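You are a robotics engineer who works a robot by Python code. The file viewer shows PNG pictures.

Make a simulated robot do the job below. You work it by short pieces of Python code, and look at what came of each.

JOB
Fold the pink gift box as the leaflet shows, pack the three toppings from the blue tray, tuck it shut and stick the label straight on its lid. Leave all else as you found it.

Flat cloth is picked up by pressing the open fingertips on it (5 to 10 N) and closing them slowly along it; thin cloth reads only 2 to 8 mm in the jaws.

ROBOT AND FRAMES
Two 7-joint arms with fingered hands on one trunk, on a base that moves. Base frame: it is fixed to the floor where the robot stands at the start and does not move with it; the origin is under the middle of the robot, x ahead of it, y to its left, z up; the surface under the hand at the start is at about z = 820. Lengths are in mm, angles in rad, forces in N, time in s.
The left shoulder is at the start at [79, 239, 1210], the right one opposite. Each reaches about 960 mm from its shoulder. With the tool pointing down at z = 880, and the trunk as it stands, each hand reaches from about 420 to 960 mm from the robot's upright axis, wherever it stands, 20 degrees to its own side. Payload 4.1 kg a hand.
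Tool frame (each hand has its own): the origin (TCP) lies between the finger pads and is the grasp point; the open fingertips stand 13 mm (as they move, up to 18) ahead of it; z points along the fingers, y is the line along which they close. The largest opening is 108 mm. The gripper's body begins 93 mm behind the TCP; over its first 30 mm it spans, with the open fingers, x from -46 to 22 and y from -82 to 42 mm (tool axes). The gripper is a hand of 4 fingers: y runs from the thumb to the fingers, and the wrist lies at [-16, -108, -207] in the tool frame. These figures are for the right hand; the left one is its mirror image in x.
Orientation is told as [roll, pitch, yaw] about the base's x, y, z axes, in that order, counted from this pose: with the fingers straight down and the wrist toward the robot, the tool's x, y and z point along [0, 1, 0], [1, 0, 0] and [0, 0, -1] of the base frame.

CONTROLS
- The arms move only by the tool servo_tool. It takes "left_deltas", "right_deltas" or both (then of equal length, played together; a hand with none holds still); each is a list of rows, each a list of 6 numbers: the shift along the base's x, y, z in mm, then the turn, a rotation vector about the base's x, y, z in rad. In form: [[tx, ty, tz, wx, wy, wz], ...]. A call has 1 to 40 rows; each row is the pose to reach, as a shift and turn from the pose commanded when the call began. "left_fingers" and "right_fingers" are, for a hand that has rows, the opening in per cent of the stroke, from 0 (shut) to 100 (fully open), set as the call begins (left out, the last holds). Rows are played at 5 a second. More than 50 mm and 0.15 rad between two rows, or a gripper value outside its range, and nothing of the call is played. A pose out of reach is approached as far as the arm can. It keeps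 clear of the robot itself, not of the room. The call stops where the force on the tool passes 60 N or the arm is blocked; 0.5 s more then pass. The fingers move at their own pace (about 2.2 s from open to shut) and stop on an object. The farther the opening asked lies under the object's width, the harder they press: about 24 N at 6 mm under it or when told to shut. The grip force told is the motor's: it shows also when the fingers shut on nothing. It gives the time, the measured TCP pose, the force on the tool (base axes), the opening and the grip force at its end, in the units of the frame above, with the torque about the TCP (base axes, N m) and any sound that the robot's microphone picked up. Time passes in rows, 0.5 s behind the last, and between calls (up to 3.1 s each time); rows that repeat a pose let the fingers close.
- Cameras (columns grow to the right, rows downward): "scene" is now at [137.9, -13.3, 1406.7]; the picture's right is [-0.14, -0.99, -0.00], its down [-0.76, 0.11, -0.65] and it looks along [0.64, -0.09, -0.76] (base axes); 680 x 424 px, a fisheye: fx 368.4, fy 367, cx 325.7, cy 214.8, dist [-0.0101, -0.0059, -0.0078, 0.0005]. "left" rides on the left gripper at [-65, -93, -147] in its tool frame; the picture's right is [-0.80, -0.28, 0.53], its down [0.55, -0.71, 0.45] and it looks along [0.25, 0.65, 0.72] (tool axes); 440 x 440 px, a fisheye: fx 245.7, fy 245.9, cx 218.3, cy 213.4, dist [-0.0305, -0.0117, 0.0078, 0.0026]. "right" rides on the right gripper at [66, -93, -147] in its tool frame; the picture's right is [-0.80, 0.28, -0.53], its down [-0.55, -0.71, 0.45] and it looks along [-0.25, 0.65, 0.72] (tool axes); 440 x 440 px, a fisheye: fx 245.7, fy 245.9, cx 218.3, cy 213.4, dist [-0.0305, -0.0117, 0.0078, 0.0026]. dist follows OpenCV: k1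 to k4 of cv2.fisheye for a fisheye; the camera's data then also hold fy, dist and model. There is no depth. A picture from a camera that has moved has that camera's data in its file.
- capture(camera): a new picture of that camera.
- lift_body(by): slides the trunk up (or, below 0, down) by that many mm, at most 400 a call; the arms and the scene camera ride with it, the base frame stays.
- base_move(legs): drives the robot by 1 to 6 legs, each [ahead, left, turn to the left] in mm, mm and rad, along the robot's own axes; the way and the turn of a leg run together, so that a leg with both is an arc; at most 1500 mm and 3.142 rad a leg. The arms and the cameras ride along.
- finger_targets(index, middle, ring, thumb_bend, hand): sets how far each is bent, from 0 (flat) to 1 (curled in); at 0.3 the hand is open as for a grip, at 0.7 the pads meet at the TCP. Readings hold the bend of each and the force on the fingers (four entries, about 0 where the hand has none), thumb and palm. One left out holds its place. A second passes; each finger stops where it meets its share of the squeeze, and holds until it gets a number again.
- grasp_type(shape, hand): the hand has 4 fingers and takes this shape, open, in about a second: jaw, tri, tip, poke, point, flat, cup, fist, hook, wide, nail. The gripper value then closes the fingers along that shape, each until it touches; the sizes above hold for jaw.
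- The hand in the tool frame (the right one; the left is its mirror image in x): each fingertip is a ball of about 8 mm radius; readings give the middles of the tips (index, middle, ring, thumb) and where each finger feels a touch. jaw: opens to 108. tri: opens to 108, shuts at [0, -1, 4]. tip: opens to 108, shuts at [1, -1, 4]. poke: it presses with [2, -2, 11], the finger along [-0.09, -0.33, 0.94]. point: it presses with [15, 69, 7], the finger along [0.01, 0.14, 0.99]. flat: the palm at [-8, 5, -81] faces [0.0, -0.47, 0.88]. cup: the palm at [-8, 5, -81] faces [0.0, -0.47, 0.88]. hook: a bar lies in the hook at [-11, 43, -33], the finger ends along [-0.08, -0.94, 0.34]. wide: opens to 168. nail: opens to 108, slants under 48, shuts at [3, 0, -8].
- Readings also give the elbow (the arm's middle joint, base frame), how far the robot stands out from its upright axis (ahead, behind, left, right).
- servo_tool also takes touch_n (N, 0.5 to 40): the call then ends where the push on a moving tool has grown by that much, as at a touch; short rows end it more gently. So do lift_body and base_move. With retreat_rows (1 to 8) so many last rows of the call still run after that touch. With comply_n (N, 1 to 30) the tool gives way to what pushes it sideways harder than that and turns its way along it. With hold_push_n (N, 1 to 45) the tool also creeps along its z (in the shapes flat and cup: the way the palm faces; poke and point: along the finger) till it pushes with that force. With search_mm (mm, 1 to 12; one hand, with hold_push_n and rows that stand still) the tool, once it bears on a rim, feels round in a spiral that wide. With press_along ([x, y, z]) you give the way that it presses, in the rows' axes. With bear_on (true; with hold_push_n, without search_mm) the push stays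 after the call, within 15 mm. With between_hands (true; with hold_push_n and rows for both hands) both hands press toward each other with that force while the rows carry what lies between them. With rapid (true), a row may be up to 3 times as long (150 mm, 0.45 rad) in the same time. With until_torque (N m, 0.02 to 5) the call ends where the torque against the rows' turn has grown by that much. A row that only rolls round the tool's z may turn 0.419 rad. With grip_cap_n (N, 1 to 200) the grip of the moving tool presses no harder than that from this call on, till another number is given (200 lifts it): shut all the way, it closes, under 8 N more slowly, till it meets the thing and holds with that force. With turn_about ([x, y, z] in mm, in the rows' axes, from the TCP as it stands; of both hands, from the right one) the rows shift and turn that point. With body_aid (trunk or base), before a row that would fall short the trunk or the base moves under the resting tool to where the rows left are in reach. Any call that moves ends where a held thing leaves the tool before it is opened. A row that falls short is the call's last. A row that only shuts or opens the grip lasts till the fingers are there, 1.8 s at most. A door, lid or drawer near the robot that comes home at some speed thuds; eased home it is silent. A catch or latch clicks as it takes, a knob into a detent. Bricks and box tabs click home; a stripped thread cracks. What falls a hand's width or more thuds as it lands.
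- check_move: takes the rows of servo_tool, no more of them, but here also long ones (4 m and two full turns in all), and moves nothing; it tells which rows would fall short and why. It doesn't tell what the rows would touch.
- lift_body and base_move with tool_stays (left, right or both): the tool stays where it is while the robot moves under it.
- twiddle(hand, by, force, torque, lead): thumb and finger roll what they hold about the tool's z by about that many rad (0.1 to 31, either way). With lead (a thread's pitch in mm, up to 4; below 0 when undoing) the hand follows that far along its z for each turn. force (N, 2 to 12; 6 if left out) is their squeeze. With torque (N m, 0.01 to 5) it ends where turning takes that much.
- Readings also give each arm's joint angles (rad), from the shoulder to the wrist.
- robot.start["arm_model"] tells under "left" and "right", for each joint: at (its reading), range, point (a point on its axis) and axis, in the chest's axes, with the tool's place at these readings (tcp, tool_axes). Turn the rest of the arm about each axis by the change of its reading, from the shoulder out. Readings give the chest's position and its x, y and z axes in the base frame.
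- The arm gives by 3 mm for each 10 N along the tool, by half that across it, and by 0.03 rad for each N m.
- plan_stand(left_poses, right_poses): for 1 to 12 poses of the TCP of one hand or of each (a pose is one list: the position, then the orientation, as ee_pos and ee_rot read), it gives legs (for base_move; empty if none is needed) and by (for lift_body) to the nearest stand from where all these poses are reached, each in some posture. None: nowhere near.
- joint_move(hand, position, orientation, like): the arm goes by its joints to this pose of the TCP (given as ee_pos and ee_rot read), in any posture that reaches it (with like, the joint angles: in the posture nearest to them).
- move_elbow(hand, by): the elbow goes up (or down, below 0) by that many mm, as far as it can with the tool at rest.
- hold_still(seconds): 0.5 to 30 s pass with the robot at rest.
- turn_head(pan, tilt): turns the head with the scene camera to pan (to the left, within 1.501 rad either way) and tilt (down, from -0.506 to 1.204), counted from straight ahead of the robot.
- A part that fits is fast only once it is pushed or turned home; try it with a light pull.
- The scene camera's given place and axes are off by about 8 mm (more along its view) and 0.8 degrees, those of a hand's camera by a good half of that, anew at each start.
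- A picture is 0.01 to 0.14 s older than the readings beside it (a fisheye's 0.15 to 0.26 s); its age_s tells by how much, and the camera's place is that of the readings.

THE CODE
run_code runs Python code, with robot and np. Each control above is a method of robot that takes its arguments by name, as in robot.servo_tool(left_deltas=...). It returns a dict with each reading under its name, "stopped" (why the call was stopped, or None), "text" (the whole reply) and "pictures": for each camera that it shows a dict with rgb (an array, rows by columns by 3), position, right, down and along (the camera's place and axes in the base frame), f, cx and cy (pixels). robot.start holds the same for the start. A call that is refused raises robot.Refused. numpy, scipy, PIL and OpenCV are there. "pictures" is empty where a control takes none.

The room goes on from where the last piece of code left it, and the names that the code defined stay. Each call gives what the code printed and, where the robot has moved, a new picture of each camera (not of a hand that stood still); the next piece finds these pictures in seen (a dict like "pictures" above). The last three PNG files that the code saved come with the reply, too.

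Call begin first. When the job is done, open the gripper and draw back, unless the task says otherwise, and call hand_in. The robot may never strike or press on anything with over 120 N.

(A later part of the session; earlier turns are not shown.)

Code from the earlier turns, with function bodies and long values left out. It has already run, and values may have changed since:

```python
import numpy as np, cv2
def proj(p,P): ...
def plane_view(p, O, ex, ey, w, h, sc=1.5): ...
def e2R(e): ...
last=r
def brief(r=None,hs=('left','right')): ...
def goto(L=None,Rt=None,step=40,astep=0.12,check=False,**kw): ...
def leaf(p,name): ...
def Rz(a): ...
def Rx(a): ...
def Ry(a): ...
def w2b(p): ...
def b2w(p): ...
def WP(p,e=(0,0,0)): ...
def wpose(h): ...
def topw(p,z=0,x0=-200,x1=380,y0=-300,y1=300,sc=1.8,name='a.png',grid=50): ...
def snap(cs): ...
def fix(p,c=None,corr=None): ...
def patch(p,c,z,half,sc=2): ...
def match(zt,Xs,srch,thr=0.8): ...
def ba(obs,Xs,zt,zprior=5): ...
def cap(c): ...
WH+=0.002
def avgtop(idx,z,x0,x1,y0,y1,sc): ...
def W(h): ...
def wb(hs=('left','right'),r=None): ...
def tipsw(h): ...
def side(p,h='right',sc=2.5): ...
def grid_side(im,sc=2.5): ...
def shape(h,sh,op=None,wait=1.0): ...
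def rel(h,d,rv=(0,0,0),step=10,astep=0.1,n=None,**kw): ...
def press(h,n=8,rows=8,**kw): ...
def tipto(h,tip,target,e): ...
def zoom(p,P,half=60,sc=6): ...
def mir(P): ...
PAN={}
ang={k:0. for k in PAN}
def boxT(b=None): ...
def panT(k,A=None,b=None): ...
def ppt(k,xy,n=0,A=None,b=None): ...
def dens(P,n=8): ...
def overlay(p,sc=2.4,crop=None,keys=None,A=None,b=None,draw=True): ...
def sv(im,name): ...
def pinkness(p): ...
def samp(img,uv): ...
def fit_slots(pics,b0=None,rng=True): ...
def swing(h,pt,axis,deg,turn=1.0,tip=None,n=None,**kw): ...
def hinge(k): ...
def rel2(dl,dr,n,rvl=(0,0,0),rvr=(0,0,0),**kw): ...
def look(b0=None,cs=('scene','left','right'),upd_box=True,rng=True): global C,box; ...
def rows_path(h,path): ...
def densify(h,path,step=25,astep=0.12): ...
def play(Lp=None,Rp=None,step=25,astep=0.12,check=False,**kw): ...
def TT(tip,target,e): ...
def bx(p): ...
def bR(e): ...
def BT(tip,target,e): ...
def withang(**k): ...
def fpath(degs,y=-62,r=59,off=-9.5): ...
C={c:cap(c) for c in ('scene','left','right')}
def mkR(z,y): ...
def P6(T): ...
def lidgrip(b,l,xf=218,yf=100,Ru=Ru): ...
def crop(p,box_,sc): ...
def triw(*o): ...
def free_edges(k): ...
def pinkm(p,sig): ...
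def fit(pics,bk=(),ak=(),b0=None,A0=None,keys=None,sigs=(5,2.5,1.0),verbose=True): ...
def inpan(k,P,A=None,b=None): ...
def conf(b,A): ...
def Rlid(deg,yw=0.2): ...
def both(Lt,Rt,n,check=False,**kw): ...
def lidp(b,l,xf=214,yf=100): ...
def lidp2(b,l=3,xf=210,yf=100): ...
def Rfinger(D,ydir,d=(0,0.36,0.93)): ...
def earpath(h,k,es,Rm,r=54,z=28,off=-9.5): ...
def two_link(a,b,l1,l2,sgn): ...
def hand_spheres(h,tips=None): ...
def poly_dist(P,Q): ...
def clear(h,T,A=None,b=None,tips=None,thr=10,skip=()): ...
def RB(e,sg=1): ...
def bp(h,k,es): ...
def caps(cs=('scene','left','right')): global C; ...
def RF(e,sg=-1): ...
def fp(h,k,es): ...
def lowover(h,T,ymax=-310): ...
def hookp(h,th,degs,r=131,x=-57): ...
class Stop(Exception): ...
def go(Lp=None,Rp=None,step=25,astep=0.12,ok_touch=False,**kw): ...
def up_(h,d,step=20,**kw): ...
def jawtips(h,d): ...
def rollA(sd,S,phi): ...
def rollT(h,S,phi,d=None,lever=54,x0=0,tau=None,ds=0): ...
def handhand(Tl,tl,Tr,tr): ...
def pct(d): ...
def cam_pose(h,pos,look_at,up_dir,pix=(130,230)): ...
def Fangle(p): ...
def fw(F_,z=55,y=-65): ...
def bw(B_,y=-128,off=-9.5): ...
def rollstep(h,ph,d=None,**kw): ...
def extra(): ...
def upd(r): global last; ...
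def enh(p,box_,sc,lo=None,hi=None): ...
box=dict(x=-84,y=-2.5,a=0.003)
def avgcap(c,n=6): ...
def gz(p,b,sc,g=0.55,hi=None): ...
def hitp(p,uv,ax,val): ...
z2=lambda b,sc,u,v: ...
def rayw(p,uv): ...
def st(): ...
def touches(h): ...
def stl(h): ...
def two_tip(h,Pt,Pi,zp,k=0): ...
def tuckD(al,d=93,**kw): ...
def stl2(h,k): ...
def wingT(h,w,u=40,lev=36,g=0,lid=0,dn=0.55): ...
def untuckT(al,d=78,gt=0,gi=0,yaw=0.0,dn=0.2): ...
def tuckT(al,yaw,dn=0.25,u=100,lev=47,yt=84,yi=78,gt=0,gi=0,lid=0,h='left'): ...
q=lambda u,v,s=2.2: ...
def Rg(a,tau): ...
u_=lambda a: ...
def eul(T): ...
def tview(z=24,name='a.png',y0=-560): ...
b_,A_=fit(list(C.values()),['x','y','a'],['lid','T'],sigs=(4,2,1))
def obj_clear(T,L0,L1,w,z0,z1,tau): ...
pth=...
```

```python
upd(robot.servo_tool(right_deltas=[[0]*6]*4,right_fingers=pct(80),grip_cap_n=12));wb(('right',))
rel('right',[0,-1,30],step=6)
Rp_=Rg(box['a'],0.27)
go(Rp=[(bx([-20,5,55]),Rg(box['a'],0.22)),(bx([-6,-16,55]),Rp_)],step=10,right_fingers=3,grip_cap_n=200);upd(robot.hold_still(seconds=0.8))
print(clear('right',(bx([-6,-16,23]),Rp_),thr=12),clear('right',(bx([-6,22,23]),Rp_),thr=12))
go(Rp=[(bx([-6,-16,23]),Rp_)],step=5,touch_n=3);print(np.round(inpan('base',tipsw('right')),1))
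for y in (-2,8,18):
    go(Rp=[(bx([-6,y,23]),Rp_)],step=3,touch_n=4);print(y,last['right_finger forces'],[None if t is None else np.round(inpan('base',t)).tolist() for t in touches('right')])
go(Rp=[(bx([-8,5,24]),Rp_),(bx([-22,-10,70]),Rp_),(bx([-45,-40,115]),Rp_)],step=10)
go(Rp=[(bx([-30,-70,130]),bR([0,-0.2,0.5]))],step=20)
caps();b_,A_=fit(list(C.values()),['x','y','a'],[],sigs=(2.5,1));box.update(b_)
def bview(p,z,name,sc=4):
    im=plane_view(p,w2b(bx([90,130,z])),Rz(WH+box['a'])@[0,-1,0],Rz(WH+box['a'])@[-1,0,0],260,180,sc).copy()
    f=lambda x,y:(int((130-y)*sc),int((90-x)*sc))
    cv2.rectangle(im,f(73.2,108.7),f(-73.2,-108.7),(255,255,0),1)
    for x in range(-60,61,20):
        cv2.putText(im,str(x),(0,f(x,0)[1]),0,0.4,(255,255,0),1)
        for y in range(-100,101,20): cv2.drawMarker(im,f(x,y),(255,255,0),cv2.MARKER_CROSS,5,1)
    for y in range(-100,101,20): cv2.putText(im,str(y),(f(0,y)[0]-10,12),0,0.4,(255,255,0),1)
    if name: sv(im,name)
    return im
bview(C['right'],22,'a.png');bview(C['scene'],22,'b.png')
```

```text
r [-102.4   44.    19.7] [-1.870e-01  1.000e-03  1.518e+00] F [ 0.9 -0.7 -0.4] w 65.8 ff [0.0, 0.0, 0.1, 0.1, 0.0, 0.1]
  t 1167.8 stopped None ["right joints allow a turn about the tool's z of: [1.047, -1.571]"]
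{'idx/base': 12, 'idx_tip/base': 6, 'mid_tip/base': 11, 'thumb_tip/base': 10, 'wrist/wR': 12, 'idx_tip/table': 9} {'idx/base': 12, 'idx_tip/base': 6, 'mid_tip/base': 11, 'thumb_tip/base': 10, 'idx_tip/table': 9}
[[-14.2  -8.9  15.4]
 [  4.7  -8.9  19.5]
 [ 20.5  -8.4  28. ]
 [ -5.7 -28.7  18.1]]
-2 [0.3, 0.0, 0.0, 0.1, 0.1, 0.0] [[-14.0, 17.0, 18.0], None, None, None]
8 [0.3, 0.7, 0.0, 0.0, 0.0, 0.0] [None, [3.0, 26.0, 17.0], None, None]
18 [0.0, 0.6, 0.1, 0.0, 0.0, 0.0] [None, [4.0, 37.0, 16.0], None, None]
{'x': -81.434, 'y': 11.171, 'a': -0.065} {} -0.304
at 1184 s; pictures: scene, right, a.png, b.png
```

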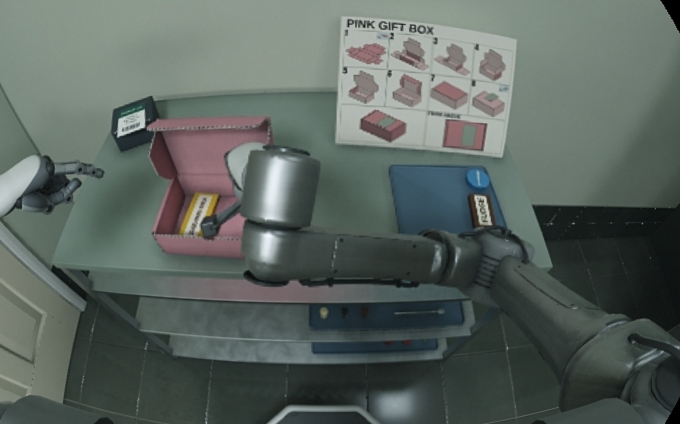

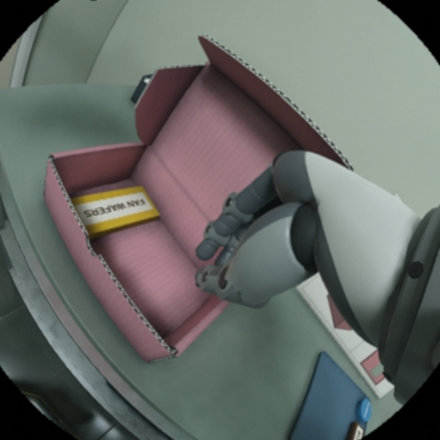

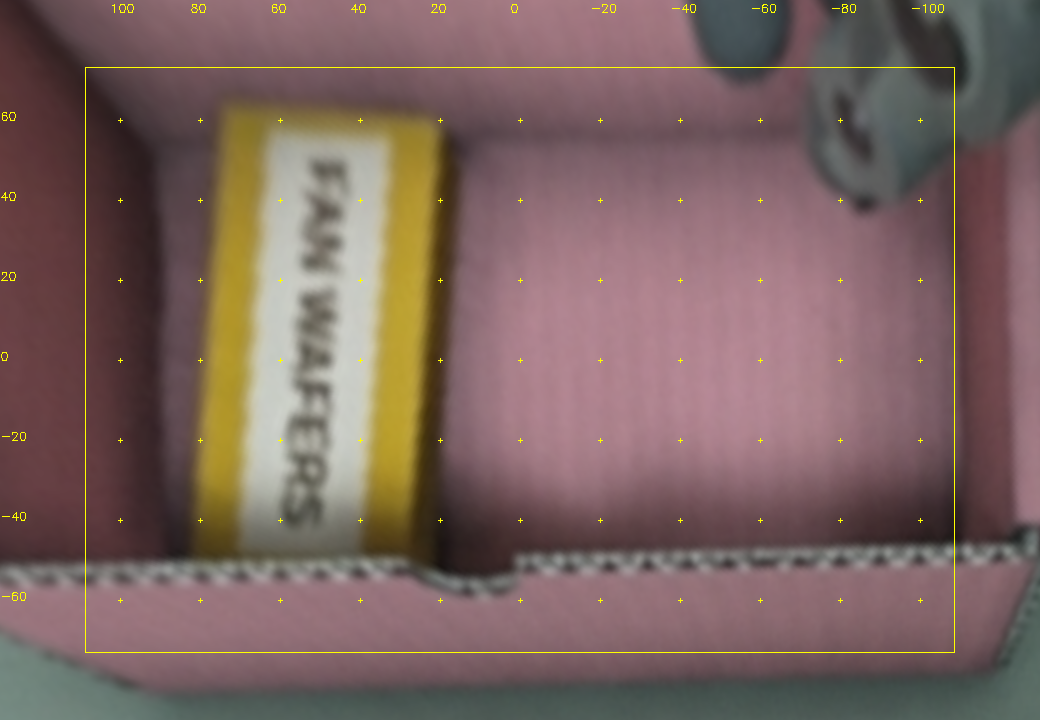

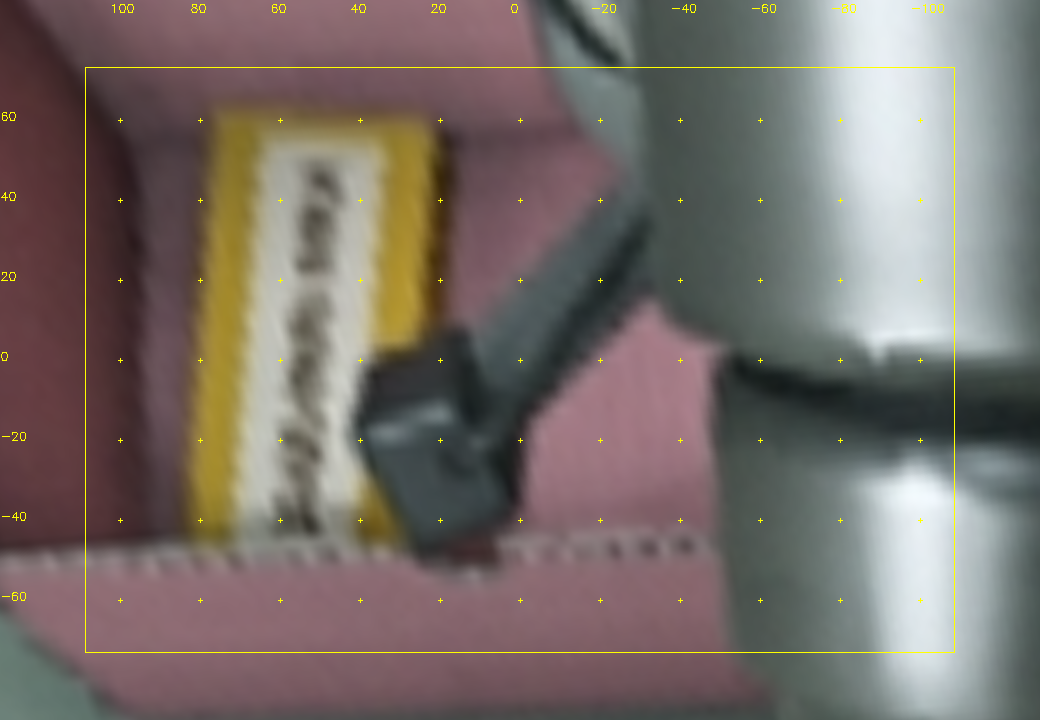

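```python
Fa=-0.088;P3=np.array([-59,-523.5,20.5]);R3=Rg(Fa,0.17)
pth=[(np.array([-130,-220,150.]),e2R([0,0,1.0])),(P3+[-10,60,90],R3),(P3+[0,0,50],R3),(P3+[0,0,24],R3)]
print(play(Rp=pth+[(P3,R3)],step=50,astep=0.15,check=True)[:200])
go(Rp=pth,step=25,right_fingers=pct(76),grip_cap_n=12);upd(robot.hold_still(seconds=0.5))
tview(y0=-620);print(np.round(tipsw('right'),1))
```

```text
every row is in reach
[[ -63.8 -484.7   37.7]
 [ -45.5 -487.4   41.6]
 [ -28.8 -486.6   48.4]
 [ -57.1 -561.1   41.9]]
at 1189 s; pictures: scene, right, a.png
```

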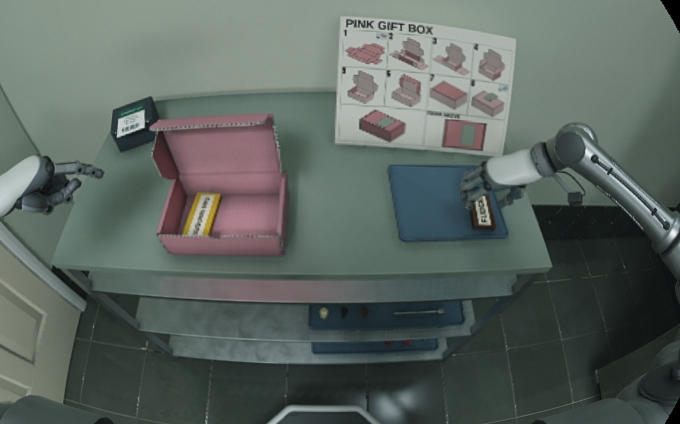

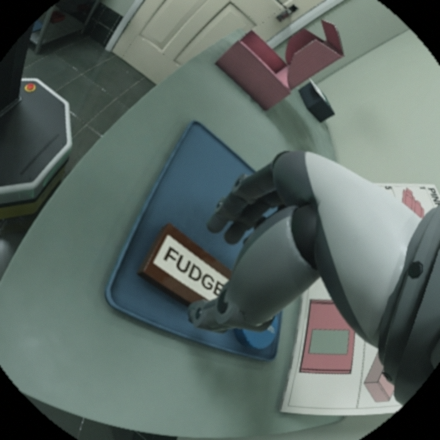

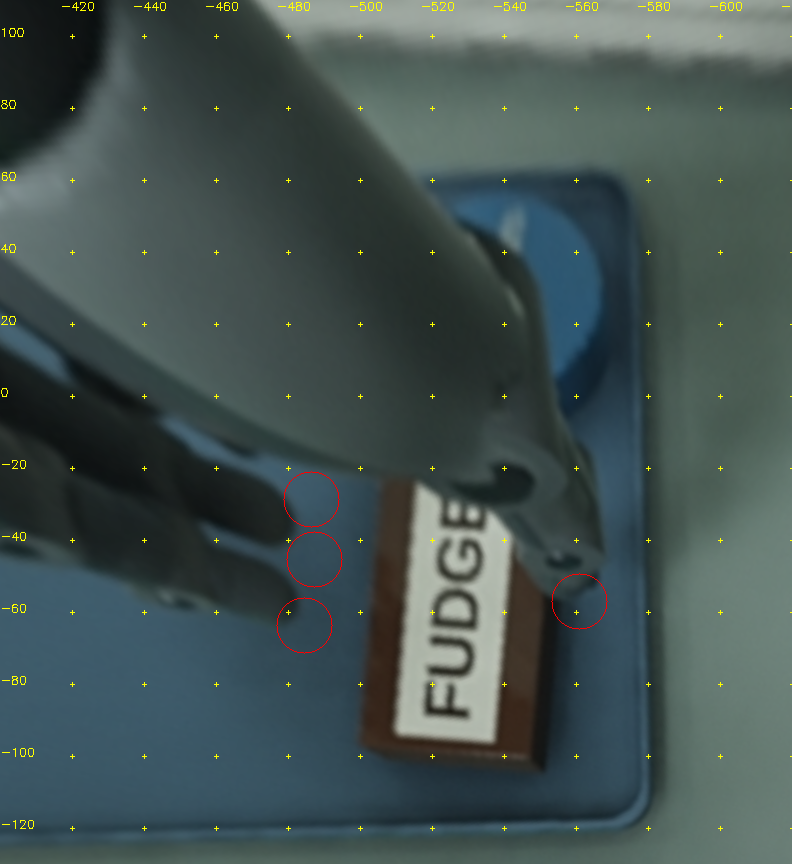

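```python
rel('right',[0,-2.5,0])
rel('right',[0,0,-29],step=3,touch_n=3);print(np.round(tipsw('right'),1),touches('right'))
if tipsw('right')[0][2]<16.5:
    rel('right',[0,0,0.8])
    upd(robot.servo_tool(right_deltas=[[0]*6]*7,right_fingers=20,grip_cap_n=12));wb(('right',));print(touches('right'))
    tview(y0=-620)
    rel('right',[0,0,30],step=6);upd(robot.hold_still(seconds=0.8));print(last['right_mean force'],last['right_finger forces'])
```

```text
>> stopped in row 10 (right hand) the force on the tool changed by as much as was asked; the commanded pose now lies on the row's line, as far along as the tool got
[[ -65.4 -487.7   12.5]
 [ -47.  -490.5   16.4]
 [ -30.4 -489.6   23.2]
 [ -58.6 -564.1   16.7]] [None, None, None, None]
r [ -59.1 -524.9   19.7] [-1.680e-01  1.000e-03  1.487e+00] F [0.5 0.5 1. ] w 44.4 ff [6.3, 3.6, 3.3, 0.0, 11.1, 0.1]
  t 1195.8 stopped None ["right joints allow a turn about the tool's z of: [3.491, -2.793]"]
[array([ -65.2, -499.5,   13.8]), array([ -47. , -500.4,   16.5]), array([ -29.9, -503.6,   18.3]), array([ -57.6, -550.2,   16.5])]
[0.11, 0.05, -0.59] [6.9, 3.9, 1.3, 0.0, 11.4, 0.0]
at 1198 s; pictures: scene, right, a.png
```

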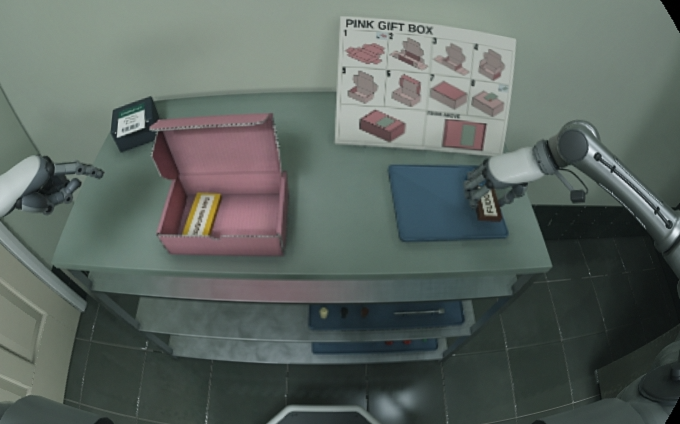

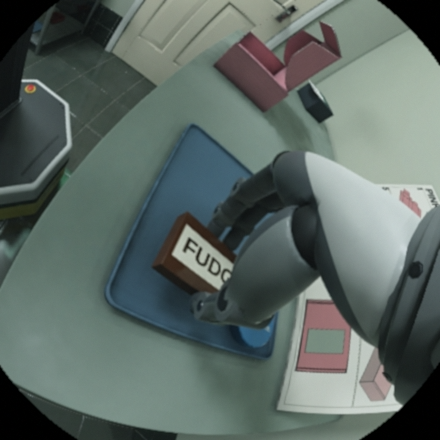

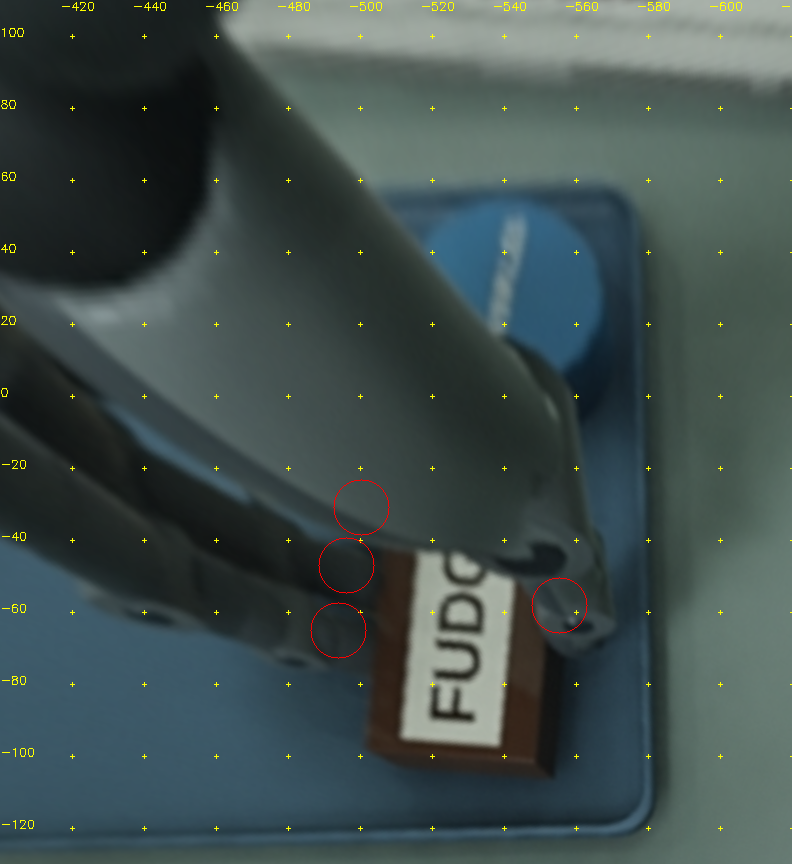

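```python
go(Rp=[(np.array([-90,-480,115.]),Rg(-0.05,0.2)),(np.array([-150,-230,115.]),Rg(0,0.22))],step=20)
caps();b_,A_=fit(list(C.values()),['x','y','a'],['lid','T'],sigs=(4,2,1))
box.update(b_);sv(overlay(C['right'],2.2),'a.png');sv(overlay(C['scene'],4,(130,90,330,280)),'b.png')
pth=[(bx(P),Rg(box['a'],t)) for P,t in [((-60,-170,112),.25),((-55,-100,110),.25),((-40,-50,106),.25),((-20,-36,99),.25),((-17,-36,70),.25),((-17,-37,45),.23),((-17,-38,27),.21)]]
for T in pth: print({k:v for k,v in clear('right',T,tips=jawtips('right',74),thr=10).items() if '/e' not in k},obj_clear(T,-41,42,50,-17,3,0.17))
print(play(Rp=pth,step=50,astep=0.15,check=True)[:200])
```

```text
{'x': -84.125, 'y': 3.982, 'a': -0.03} {'lid': -3.6, 'T': 70.5} -0.379
{} {}
{} {}
{} {}
{} {}
{} {}
{} {}
{'wrist/wR': 10, 'thumb/PR': 7, 'thumb/IR': 7} {}
every row is in reach
at 1203 s; pictures: scene, right, a.png, b.png
```

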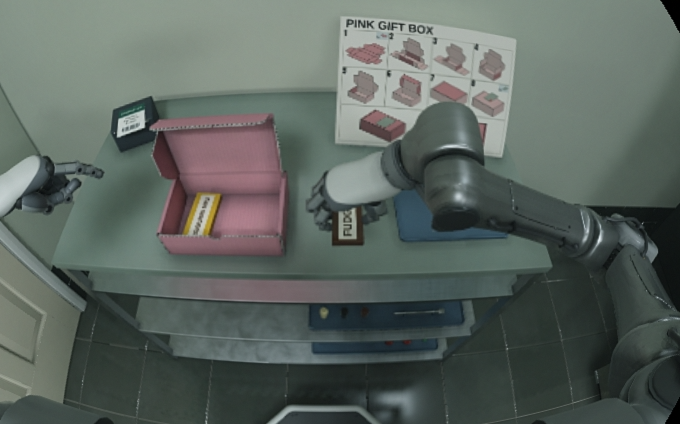

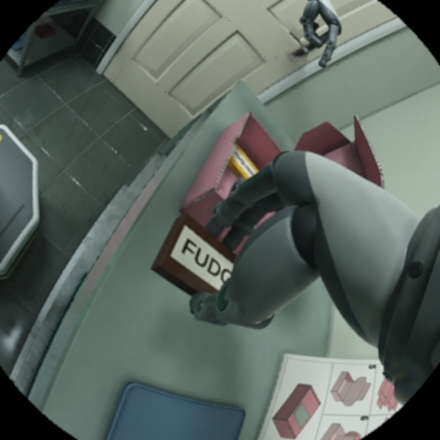

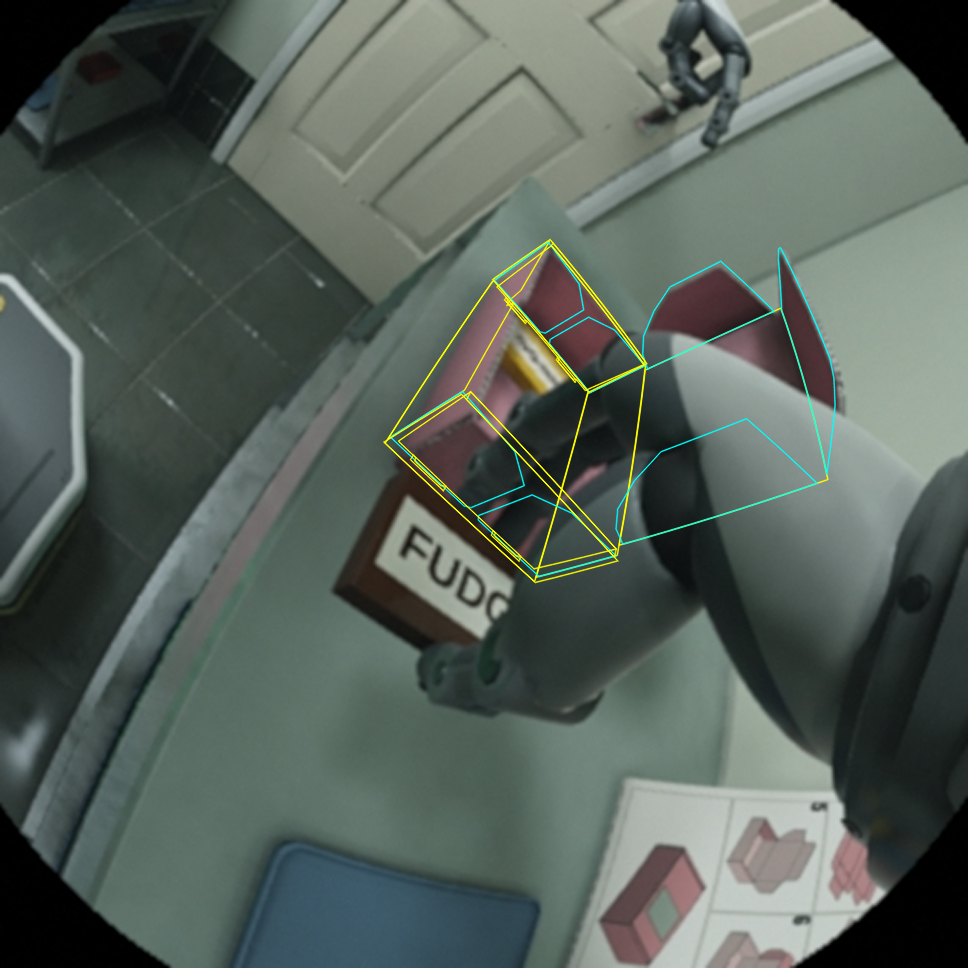

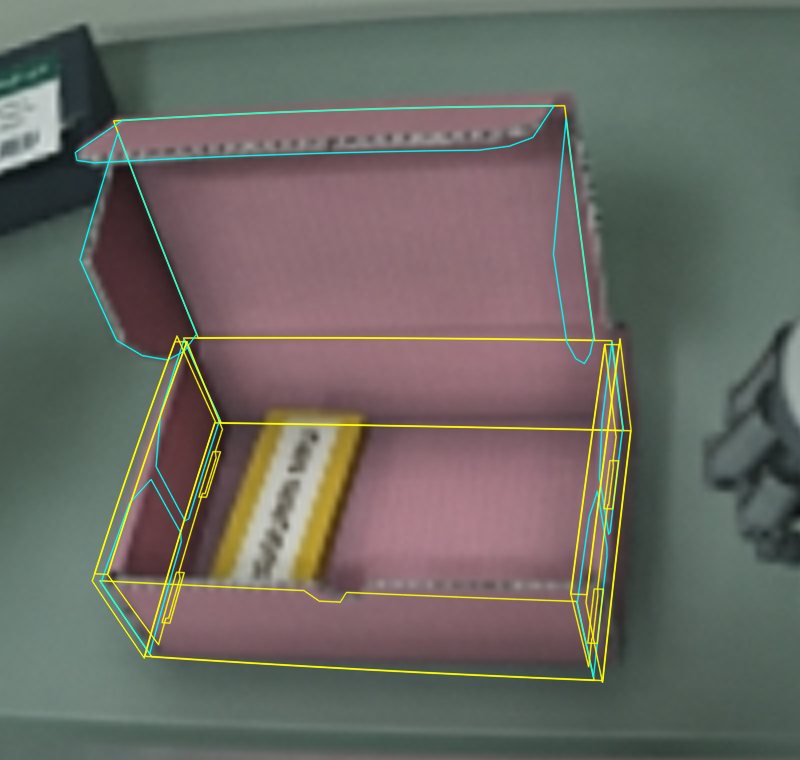

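```python
b_,A_=fit([C['scene'],C['left']],['x','y','a'],['lid','T','wR','wL'],b0=dict(x=-77,y=1,a=-0.005),A0=withang(wR=76,lid=-1,T=66),sigs=(2.5,1))
sv(overlay(C['left'],4,(190,40,430,300),A=A_,b=b_),'a.png');sv(overlay(C['scene'],5,(130,90,330,280),A=A_,b=b_),'b.png');sv(overlay(C['right'],2.2,A=A_,b=b_),'c.png')
```

```text
{'x': -82.518, 'y': 5.275, 'a': -0.012} {'lid': -3.2, 'T': 69.6, 'wR': 72.3, 'wL': 91.0} -0.315
at 1203 s; pictures: a.png, b.png, c.png
```

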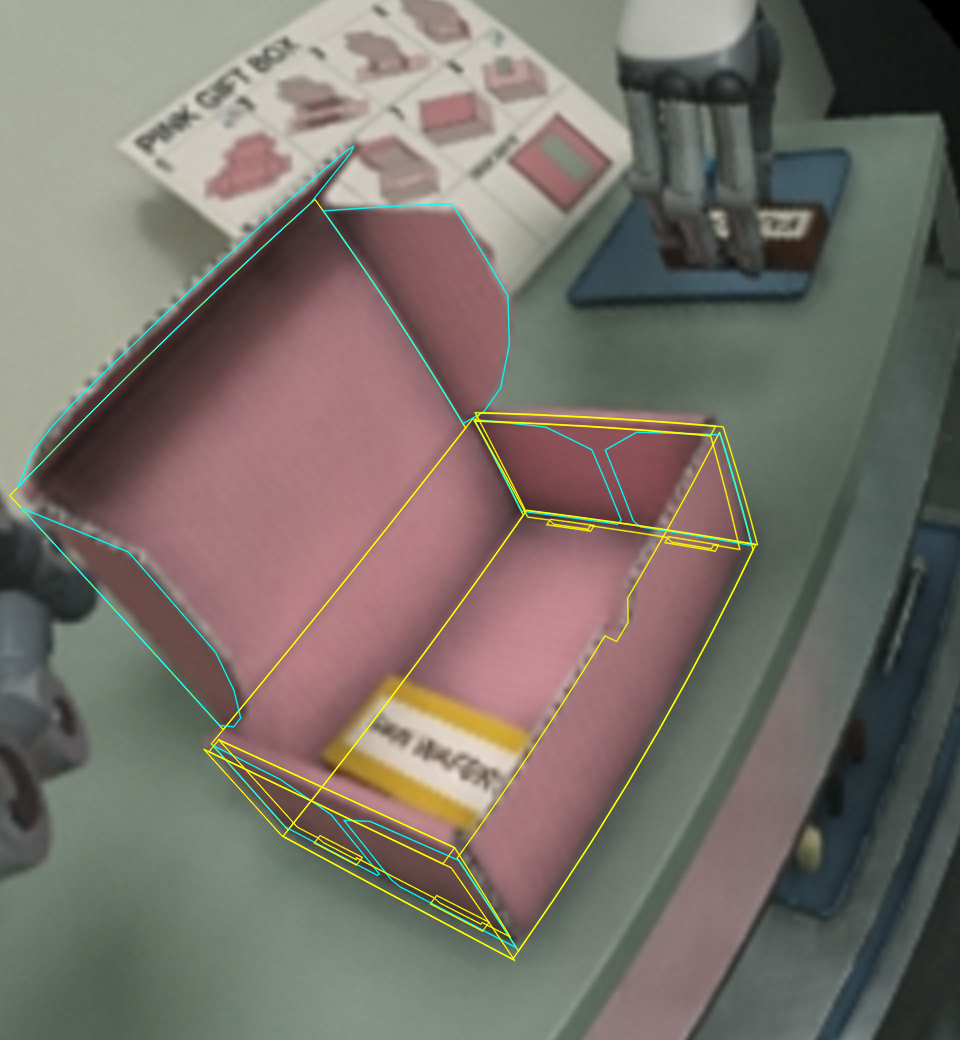

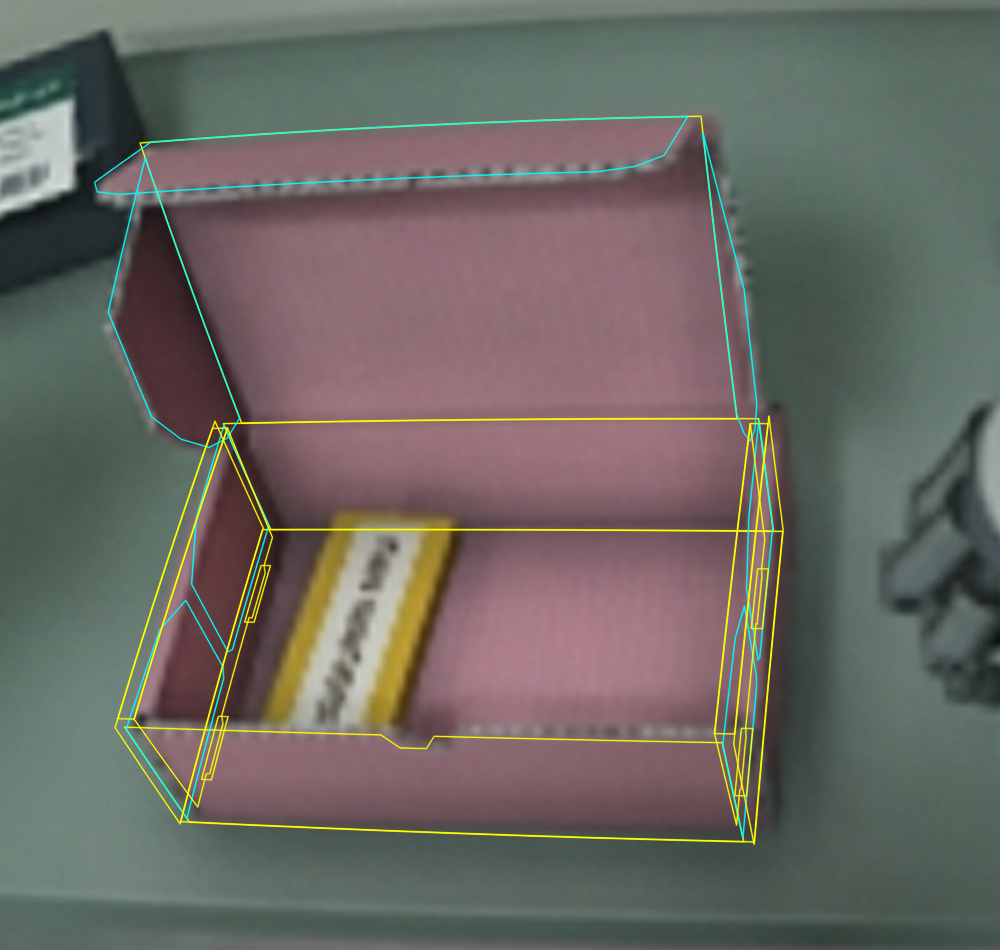

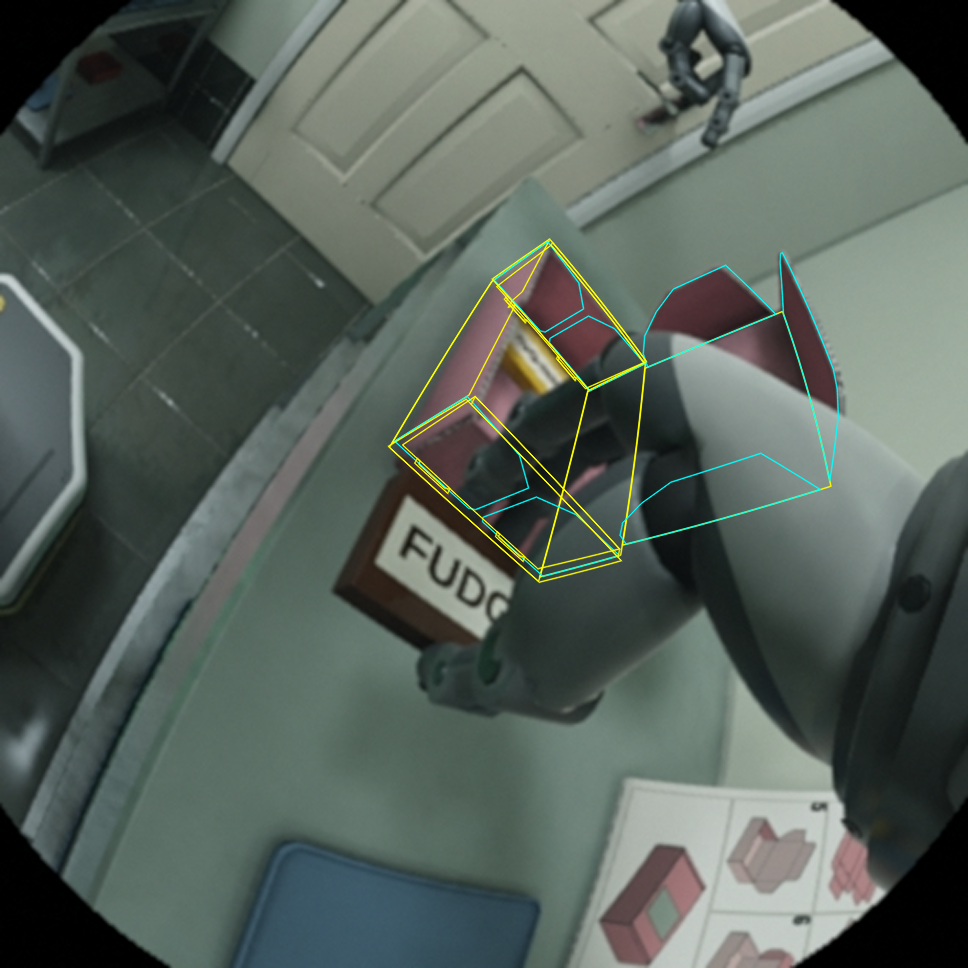

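```python
from scipy.optimize import least_squares
def pfit(obs,ak=(),bk=('x','y','a')):
    def un(v):
        b=dict(box);b.update(zip(bk,map(float,v)));A=dict(ang);A.update(zip(ak,map(float,v[len(bk):])));return b,A
    def f(v):
        b,A=un(v);return np.concatenate([proj(p,w2b(ppt(k,xy,n,A,b)))-np.array(uv) for p,k,xy,n,uv in obs])
    o=least_squares(f,[box[k] for k in bk]+[ang[k] for k in ak],x_scale=[1 if k!='a' else .01 for k in bk]+[1]*len(ak));b,A=un(o.x)
    print({k:round(b[k],3) for k in b},{k:round(A[k],1) for k in ak},np.round(o.fun,1));return b,A
S_=C['scene'];L_=C['left'];zs=lambda u,v:z2((130,90),5,u,v);zl=lambda u,v:z2((190,40),4,u,v)
obs=[(S_,'F',(-145.5,114),0,zs(137,718)),(S_,'F',(-145.5,-114),0,zs(772,735)),(S_,'SR',(75.5,-188),0,zs(783,408)),(S_,'lid',(290,104.5),0,zs(143,143)),(S_,'lid',(290,-104.5),0,zs(716,117)),(S_,'F',(-138,0),0,zs(425,748)),
(L_,'F',(-145.5,-114),0,zl(712,420)),(L_,'F',(-145.5,114),0,zl(460,838)),(L_,'SL',(75.5,188),0,zl(216,738))]
b_,A_=pfit(obs,['lid'])
box.update(b_);ang.update(lid=A_['lid'])
b_,A_=fit([C['scene'],C['left'],C['right']],[],['T','wR','wL'],A0=withang(wR=78,T=66),sigs=(2.5,1))
sv(overlay(C['left'],4,(190,40,430,300),A=A_),'a.png');sv(overlay(C['scene'],5,(130,90,330,280),A=A_),'b.png')
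```

```text
{'x': -79.511, 'y': -1.793, 'a': 0.003} {'lid': -1.1} [ 1.   1.2 -4.6 -0.8  0.3 -0.3  1.5  0.9  0.3 -0.1  2.  -1.7  1.1 -0.4
  1.4  0.4 -1.5  0. ]
{'x': -79.511, 'y': -1.793, 'a': 0.003} {'T': 68.1, 'wR': 79.3, 'wL': 85.0} -0.394
at 1203 s; pictures: a.png, b.png
```

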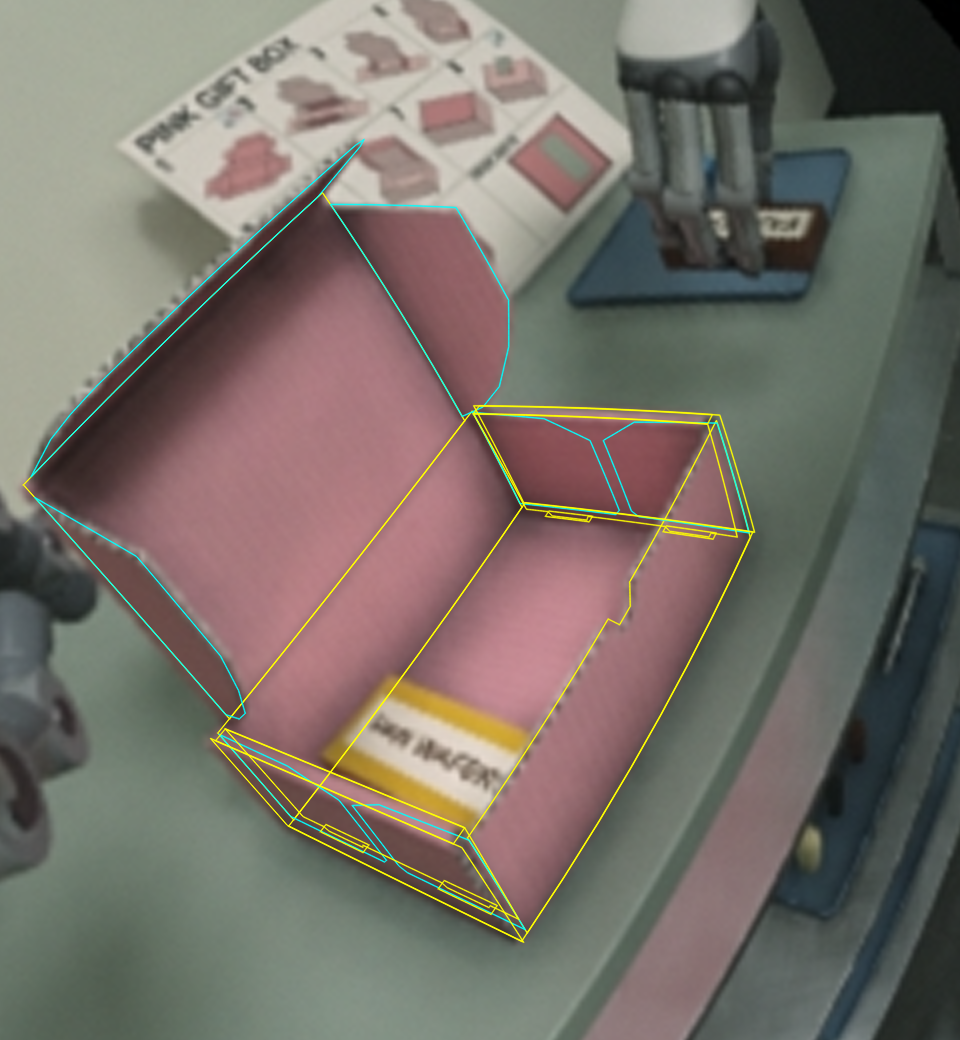

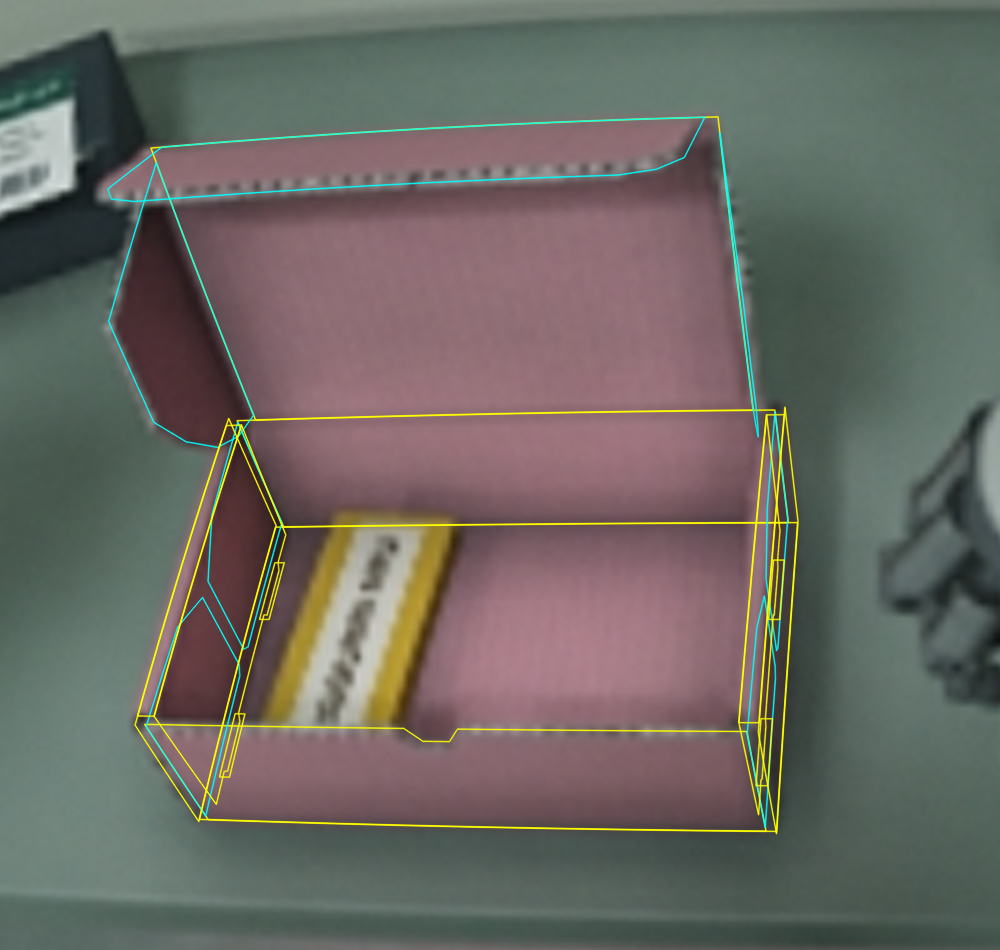

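```python
box.update(y=-1);ang.update(T=68,wR=80,wL=86)
pth=[(bx(P),Rg(box['a'],t)) for P,t in [((-60,-170,112),.25),((-55,-100,110),.25),((-40,-50,106),.25),((-20,-36,99),.25),((-17,-36,70),.25),((-17,-37,45),.23),((-17,-37,28),.21)]]
go(Rp=pth[:4],step=15);go(Rp=pth[4:],step=8,touch_n=3)
rel('right',[0,0,-12],step=1.5,touch_n=2.5);wb(('right',))
upd(robot.servo_tool(right_deltas=[[0]*6]*4,right_fingers=pct(74),grip_cap_n=12));wb(('right',))
rel('right',[0,2,32],step=6)
Rp_=Rg(box['a'],0.27)
go(Rp=[(bx([-14,-10,58]),Rp_),(bx([-12,6,58]),Rp_)],step=10,right_fingers=3,grip_cap_n=200);upd(robot.hold_still(seconds=0.8))
caps();bview(C['right'],22,'a.png');print(np.round(inpan('base',tipsw('right')),1))
```

```text
>> stopped in row 8 (right hand) the force on the tool changed by as much as was asked; the commanded pose now lies on the row's line, as far along as the tool got
r [-98.5 -39.2  18.8] [-0.211  0.002  1.575] F [ 0.1 -0.6  0.8] w 43.7 ff [7.4, 3.4, 1.5, 0.1, 11.5, 0.0]
  t 1211.8 stopped stopped in row 8 (right hand): the force on the tool changed by as much as was asked; the commanded pose now lies on the row's line, as far along as the tool got ["right joints allow a turn about the tool's z of: [1.396, -3.316]", "stopped in row 8 (right hand): the force on the tool changed by as much as was asked; the commanded pose now lies on the row's line, as far along as the tool got"]
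r [-98.6 -39.   18.9] [-0.213  0.002  1.575] F [0.  0.6 0.5] w 58.2 ff [0.4, 0.0, 0.1, 0.0, 0.1, 0.0]
  t 1213.9 stopped None ["right joints allow a turn about the tool's z of: [1.396, -3.316]"]
[[-19.   14.   51.7]
 [ -0.9  14.9  56.2]
 [ 13.6  15.3  65.4]
 [-11.2  -5.5  54.8]]
at 1218 s; pictures: scene, right, a.png
```

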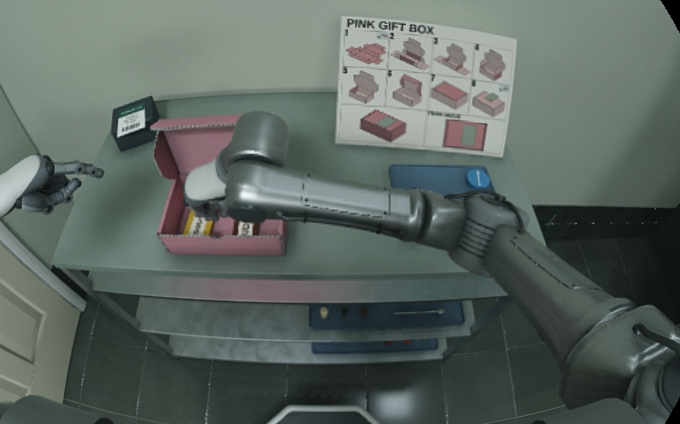

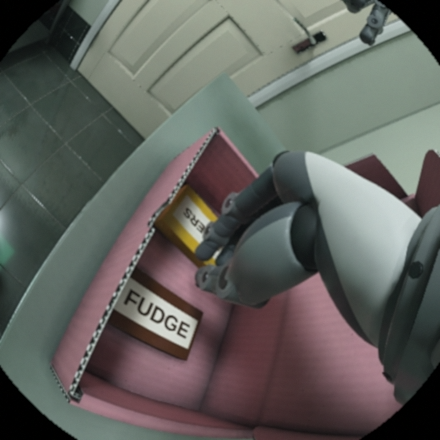

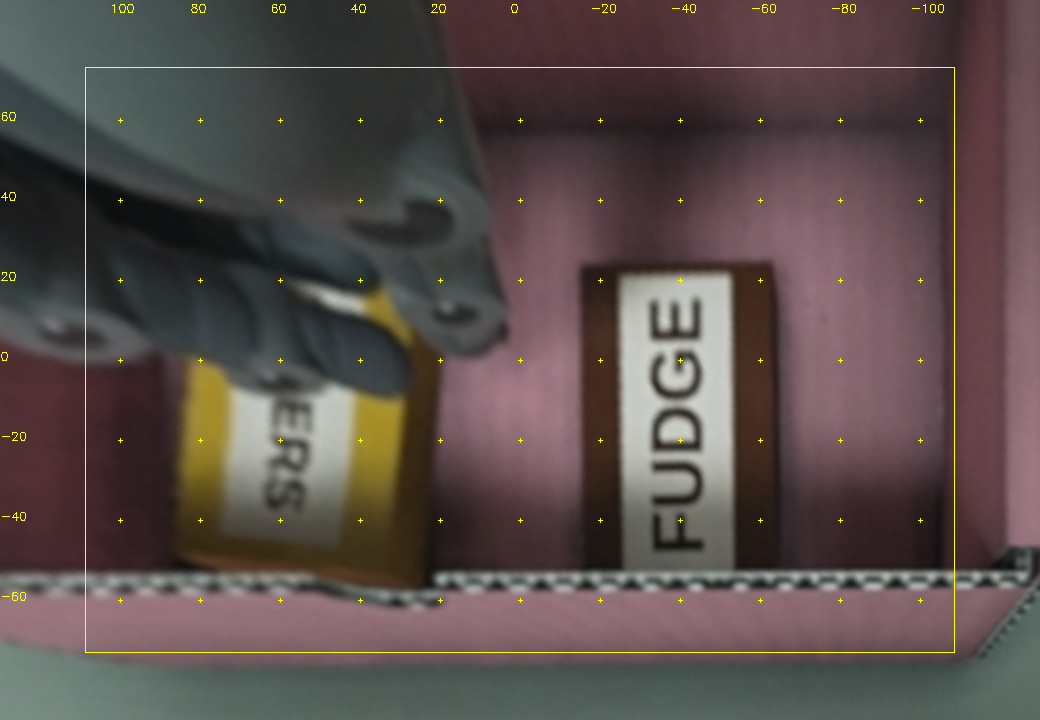

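```python
go(Rp=[(bx([-11,7.5,23]),Rp_)],step=4,touch_n=3)
for d,y in ((30,6),(40,4),(48,2),(54,0)):
    go(Rp=[(bx([-11,y,23]),Rp_)]*3,right_fingers=pct(d),step=3);print(d,last['right_finger forces'],[None if t is None else np.round(inpan('base',t)).tolist() for t in touches('right')])
upd(robot.servo_tool(right_deltas=[[0]*6]*4,right_fingers=pct(36)))
pth=[(bx([-13,0,55]),Rp_),(bx([-30,0,100]),Rp_),(bx([-65,0,125]),Rp_),(bx([-85,-60,135]),Rp_)]
print([{k:v for k,v in clear('right',T,thr=12).items() if '/e' not in k} for T in pth])
go(Rp=pth[:2],step=12)
caps();bview(C['right'],22,'a.png')
go(Rp=pth[2:]+[(np.array([-170,-220,150.]),e2R([0,0,1.0]))],step=20)
caps();sv(overlay(C['scene'],5,(130,90,330,280)),'b.png');bview(C['scene'],22,'c.png')
```

```text
30 [0.0, 0.0, 0.1, 0.0, 0.3, 0.0] [None, None, None, [-13.0, -16.0, 13.0]]
40 [0.0, 0.0, 0.0, 0.0, 0.1, 0.0] [None, None, None, None]
48 [0.1, 0.0, 0.0, 0.1, 1.1, 0.0] [None, None, None, [-11.0, -32.0, 15.0]]
54 [0.1, 0.9, 0.1, 0.0, 0.5, 0.0] [None, [-1.0, 33.0, 16.0], None, [-12.0, -38.0, 15.0]]
[{}, {}, {}, {}]
at 1233 s; pictures: scene, right, a.png, b.png, c.png
```

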